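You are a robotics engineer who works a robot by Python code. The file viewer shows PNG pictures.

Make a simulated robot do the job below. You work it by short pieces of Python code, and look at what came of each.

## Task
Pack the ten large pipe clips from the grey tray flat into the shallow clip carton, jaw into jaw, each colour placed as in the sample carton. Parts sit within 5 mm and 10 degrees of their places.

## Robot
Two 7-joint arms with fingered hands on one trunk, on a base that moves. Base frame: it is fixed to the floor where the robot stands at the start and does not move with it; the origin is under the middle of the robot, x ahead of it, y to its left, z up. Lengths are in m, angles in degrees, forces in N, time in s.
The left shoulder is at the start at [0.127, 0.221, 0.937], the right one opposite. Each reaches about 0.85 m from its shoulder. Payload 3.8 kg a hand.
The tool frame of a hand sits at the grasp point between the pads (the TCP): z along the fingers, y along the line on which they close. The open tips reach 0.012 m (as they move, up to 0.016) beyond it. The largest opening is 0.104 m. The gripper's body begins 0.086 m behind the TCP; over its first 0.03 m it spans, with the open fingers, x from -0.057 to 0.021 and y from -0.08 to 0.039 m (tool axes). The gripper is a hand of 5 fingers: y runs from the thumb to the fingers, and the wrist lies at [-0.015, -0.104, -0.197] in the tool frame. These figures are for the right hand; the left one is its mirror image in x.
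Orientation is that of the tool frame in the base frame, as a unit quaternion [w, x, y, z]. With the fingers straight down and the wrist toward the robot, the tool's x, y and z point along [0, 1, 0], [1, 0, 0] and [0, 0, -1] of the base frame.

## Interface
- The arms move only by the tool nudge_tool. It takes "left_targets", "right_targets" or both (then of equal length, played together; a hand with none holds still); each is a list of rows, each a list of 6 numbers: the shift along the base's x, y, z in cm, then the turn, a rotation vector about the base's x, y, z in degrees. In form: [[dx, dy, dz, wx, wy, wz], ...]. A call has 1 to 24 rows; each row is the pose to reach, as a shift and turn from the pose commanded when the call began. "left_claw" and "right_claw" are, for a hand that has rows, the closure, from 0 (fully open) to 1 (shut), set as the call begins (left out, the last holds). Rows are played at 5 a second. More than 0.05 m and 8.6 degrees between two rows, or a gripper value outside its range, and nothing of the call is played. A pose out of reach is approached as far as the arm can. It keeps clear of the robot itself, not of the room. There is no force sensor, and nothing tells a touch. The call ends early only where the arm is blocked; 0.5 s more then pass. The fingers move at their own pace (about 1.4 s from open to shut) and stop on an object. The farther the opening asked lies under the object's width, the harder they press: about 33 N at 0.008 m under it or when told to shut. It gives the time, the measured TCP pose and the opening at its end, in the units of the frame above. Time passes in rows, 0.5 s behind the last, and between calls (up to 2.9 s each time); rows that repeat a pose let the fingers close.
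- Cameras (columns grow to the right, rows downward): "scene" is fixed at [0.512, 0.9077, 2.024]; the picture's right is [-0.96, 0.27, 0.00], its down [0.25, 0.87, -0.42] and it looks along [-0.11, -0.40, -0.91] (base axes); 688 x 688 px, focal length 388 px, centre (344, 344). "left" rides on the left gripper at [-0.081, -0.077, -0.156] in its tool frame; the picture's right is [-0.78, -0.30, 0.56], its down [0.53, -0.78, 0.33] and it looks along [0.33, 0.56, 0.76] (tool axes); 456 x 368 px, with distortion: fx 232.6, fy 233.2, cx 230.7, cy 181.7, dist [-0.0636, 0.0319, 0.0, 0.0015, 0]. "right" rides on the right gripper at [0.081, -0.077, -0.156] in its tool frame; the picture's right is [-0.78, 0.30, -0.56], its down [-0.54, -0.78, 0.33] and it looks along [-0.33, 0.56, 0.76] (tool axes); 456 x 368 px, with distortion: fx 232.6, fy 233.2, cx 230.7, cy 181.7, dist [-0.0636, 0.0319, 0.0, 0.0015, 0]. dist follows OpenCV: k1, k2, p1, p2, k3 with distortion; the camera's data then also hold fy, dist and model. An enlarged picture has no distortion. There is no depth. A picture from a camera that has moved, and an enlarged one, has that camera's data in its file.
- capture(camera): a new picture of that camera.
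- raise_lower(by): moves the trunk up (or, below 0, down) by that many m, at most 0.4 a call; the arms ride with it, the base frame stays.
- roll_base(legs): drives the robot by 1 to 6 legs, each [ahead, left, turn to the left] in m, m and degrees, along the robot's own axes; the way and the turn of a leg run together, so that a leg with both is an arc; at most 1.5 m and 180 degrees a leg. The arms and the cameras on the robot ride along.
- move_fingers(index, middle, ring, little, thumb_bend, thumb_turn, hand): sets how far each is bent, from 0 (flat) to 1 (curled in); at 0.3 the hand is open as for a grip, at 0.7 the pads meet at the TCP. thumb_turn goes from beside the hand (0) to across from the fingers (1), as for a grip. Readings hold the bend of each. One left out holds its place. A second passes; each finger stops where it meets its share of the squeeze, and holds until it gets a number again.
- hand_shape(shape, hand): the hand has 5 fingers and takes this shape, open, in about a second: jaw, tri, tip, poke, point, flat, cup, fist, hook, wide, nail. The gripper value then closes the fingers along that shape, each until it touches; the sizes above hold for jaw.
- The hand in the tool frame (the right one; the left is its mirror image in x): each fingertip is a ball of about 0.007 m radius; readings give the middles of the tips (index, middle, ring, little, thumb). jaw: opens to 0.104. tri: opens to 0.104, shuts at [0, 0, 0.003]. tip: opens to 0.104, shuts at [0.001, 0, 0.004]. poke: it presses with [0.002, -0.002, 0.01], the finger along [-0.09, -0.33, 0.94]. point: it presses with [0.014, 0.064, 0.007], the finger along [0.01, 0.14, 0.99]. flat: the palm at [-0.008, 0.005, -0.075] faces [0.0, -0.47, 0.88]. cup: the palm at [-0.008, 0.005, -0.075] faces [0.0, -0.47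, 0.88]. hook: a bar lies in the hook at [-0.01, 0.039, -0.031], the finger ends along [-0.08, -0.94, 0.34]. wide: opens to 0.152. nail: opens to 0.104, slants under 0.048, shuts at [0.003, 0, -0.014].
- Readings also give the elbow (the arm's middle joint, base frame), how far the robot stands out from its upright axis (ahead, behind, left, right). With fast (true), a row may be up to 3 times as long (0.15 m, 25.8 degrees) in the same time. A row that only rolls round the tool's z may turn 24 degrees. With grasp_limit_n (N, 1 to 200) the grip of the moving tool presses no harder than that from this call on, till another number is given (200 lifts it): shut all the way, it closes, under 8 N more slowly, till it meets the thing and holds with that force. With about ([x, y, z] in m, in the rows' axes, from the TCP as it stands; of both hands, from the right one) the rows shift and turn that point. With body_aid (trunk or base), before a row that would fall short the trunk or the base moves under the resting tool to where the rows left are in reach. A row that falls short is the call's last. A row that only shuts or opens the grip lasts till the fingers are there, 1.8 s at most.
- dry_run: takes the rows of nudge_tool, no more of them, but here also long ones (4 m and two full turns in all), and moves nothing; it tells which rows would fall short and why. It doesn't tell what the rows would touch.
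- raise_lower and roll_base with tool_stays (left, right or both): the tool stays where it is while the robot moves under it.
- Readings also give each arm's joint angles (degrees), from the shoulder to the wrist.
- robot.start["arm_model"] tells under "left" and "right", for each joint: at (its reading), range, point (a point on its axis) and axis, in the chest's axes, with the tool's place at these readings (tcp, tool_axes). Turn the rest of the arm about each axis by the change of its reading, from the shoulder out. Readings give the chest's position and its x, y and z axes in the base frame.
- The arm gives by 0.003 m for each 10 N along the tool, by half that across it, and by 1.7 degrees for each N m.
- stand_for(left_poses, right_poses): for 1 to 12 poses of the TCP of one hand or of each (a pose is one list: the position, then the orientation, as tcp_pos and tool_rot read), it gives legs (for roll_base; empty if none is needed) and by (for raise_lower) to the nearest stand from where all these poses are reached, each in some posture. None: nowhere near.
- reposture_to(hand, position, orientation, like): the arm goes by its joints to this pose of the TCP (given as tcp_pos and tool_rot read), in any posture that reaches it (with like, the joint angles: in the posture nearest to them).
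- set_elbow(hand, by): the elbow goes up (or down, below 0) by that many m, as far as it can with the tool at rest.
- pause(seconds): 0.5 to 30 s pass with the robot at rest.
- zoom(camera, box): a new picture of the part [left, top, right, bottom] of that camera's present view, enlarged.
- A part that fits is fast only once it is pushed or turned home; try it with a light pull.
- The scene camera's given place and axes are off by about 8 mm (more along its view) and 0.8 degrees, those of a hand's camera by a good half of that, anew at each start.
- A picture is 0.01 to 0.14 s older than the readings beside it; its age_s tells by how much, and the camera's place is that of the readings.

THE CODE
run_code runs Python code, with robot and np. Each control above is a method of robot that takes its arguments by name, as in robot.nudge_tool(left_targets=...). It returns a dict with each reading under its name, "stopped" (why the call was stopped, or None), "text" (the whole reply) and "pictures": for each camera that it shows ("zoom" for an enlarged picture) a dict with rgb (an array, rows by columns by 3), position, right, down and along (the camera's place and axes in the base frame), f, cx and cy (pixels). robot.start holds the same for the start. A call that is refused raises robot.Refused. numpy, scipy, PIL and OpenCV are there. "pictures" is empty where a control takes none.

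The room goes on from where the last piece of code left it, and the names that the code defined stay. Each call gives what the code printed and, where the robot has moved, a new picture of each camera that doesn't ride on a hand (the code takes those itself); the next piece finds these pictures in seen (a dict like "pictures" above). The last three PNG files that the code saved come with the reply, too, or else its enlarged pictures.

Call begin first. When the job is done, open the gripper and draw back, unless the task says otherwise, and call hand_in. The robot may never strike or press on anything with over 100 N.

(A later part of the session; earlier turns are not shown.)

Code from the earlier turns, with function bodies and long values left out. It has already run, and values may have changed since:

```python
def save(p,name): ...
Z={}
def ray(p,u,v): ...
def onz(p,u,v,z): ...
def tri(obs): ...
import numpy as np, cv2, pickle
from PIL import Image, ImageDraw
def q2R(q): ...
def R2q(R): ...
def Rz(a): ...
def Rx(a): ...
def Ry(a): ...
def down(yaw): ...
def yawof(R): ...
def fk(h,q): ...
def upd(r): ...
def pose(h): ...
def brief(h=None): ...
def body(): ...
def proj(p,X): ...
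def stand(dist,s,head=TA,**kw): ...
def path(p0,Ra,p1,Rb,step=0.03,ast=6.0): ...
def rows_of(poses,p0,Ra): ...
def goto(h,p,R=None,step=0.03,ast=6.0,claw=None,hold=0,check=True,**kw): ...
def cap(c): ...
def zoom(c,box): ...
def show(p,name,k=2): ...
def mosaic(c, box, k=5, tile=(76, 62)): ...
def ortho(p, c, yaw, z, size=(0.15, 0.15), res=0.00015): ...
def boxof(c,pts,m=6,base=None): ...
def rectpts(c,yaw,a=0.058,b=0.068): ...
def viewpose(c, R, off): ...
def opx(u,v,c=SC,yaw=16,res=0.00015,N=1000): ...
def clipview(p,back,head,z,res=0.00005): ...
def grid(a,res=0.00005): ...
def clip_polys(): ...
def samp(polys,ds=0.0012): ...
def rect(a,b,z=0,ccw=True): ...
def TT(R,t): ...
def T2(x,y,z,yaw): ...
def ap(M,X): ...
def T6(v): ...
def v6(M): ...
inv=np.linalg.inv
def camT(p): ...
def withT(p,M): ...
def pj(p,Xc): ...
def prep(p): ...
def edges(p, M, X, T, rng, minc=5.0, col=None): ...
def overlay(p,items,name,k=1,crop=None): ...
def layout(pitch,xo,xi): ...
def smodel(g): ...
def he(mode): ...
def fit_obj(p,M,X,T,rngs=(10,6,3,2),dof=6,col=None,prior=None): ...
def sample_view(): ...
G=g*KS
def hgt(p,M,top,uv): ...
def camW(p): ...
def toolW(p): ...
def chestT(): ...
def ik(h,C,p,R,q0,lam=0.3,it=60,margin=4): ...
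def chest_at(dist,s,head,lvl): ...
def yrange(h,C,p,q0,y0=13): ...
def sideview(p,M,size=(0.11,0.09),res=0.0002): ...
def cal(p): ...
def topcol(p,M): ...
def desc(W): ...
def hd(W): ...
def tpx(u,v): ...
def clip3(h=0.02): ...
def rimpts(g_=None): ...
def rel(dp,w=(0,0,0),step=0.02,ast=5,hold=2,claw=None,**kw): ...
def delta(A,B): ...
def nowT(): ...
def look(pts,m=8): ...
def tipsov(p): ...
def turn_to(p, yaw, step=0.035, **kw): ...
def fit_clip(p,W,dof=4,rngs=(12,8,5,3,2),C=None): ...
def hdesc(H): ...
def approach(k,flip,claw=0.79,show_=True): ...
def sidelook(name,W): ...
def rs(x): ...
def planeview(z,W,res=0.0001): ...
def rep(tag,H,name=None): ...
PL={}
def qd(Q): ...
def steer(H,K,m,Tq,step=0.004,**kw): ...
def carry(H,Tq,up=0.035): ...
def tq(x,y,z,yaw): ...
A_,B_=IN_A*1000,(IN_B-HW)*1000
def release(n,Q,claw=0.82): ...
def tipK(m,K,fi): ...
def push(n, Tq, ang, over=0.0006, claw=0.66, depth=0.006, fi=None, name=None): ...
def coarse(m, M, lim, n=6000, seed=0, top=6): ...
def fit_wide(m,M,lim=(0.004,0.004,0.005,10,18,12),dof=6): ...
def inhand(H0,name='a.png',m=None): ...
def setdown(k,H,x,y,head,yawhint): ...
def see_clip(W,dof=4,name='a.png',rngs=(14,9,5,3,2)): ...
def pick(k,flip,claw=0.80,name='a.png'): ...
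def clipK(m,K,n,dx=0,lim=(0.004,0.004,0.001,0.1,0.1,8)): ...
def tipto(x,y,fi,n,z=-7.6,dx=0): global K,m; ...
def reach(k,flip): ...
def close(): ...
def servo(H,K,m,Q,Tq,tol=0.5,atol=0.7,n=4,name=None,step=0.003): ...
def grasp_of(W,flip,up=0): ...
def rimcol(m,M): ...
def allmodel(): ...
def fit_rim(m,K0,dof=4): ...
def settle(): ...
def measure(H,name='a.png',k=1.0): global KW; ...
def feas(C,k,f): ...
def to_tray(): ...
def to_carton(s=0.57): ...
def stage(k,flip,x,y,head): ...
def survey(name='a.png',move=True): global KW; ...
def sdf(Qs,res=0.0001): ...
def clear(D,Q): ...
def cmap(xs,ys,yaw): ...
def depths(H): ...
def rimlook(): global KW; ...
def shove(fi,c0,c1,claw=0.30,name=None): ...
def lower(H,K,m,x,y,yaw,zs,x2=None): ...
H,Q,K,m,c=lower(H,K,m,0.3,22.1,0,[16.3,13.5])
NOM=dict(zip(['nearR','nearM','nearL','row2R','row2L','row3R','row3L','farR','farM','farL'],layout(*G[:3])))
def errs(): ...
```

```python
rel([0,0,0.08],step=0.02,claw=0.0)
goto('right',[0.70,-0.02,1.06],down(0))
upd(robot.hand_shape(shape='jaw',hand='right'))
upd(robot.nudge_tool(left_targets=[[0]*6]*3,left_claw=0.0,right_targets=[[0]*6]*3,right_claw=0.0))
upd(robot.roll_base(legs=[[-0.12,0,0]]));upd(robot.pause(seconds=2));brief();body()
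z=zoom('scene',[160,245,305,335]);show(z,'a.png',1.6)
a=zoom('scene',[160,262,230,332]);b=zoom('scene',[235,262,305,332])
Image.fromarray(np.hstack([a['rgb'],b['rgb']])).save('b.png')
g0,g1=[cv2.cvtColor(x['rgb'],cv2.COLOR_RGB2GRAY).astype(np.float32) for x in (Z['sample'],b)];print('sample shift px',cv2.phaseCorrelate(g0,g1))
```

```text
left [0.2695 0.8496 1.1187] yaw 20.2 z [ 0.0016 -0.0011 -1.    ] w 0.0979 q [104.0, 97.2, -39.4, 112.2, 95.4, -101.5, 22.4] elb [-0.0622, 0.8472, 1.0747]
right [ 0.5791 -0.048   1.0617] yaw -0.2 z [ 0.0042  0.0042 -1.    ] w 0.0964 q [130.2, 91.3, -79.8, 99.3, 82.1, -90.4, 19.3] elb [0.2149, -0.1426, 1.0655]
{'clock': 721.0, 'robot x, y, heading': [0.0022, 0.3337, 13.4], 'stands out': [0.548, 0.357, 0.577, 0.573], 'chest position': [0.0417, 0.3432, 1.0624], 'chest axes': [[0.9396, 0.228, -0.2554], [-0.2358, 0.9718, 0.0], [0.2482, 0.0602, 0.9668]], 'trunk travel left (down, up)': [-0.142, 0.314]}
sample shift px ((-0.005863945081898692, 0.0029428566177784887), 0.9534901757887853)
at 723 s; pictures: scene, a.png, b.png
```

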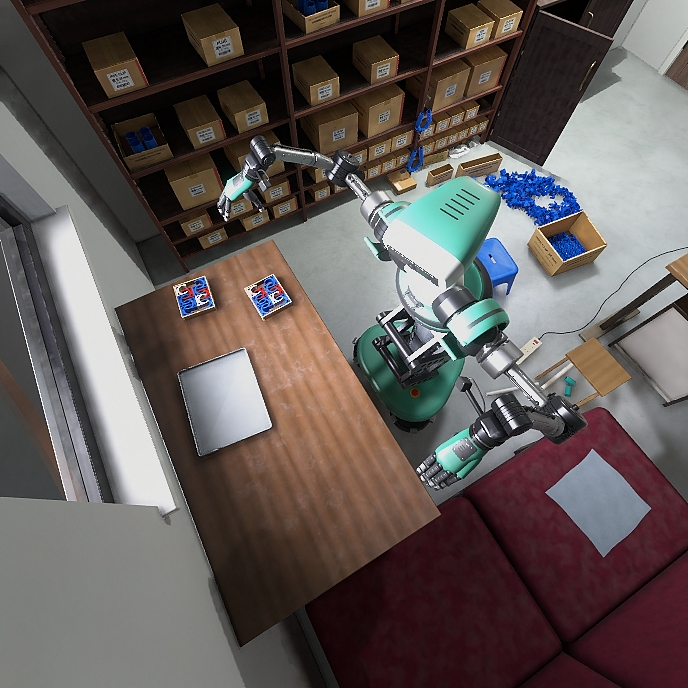

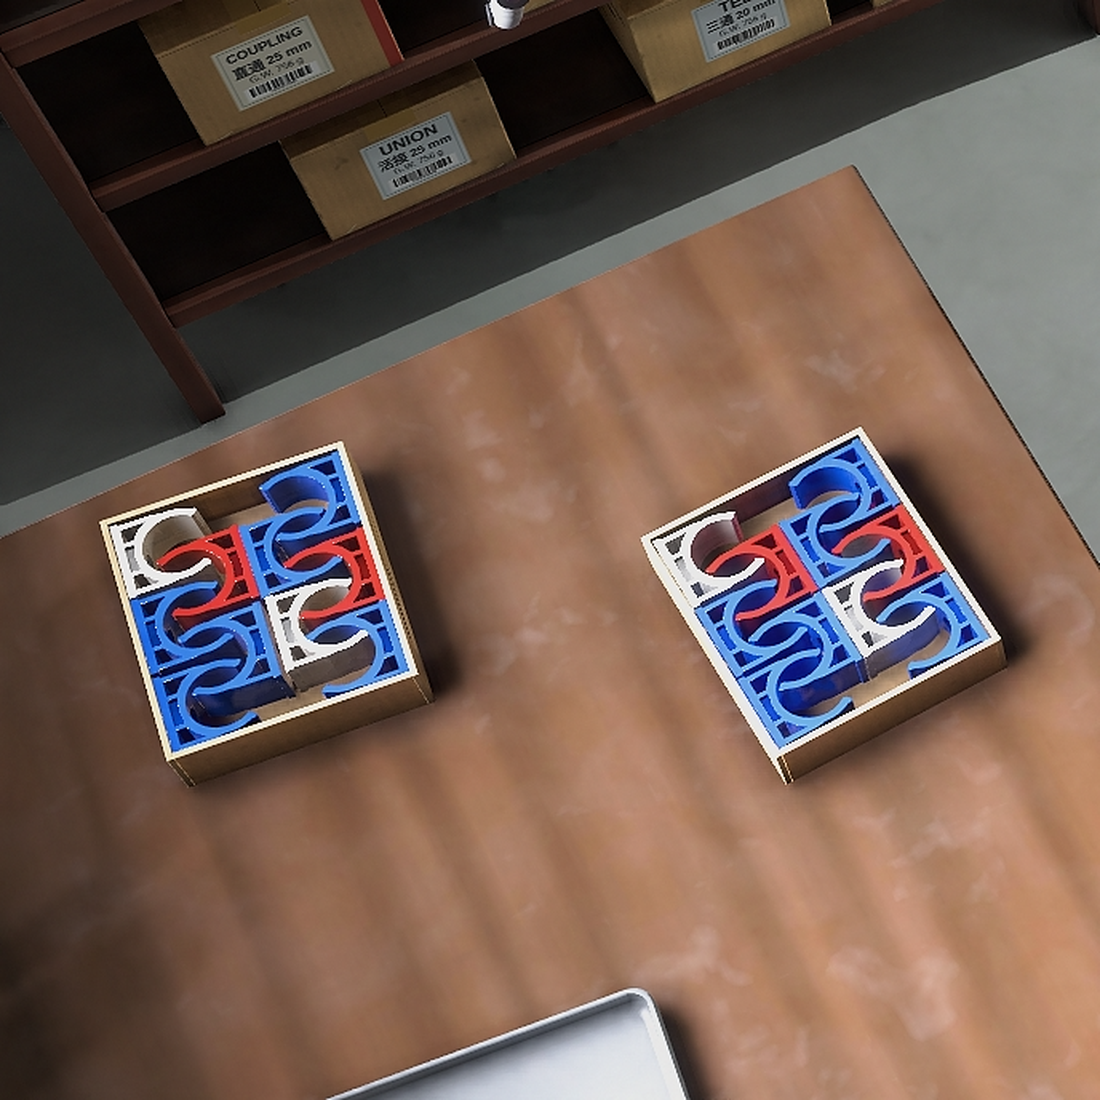

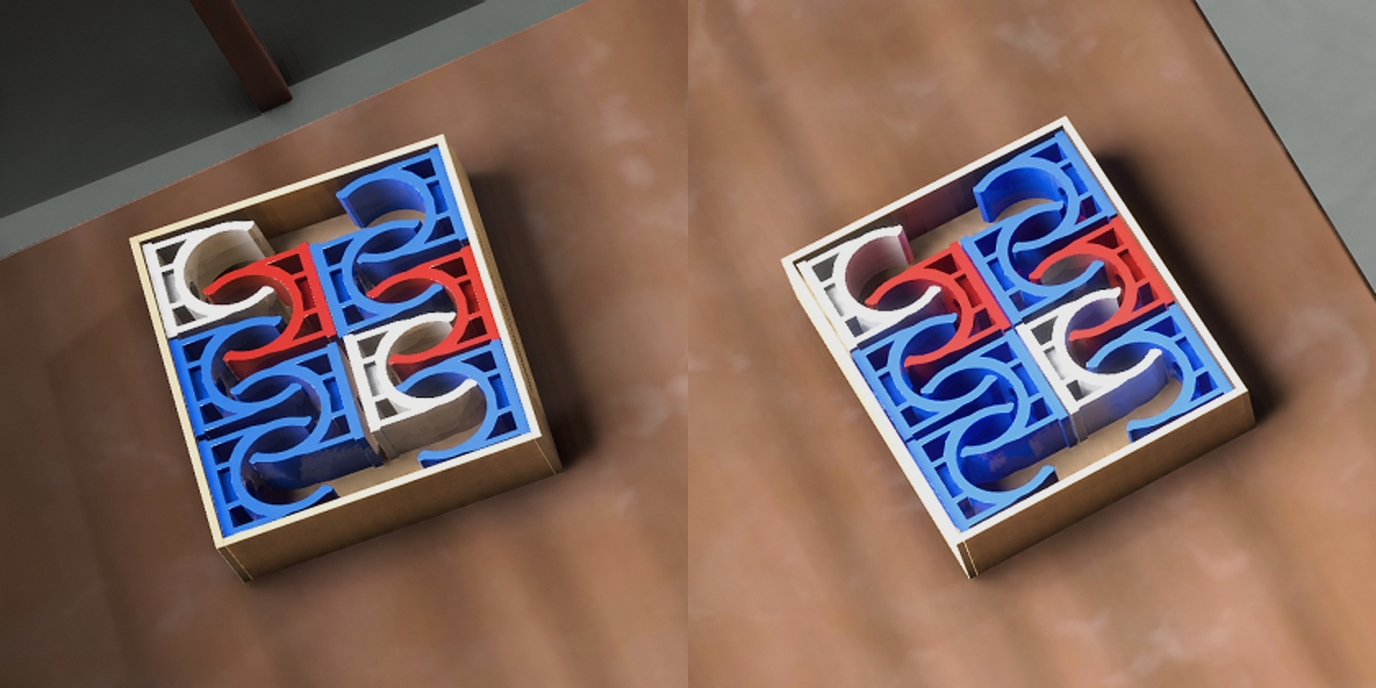

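Request:
hand_in()

```text
Handed in.
```

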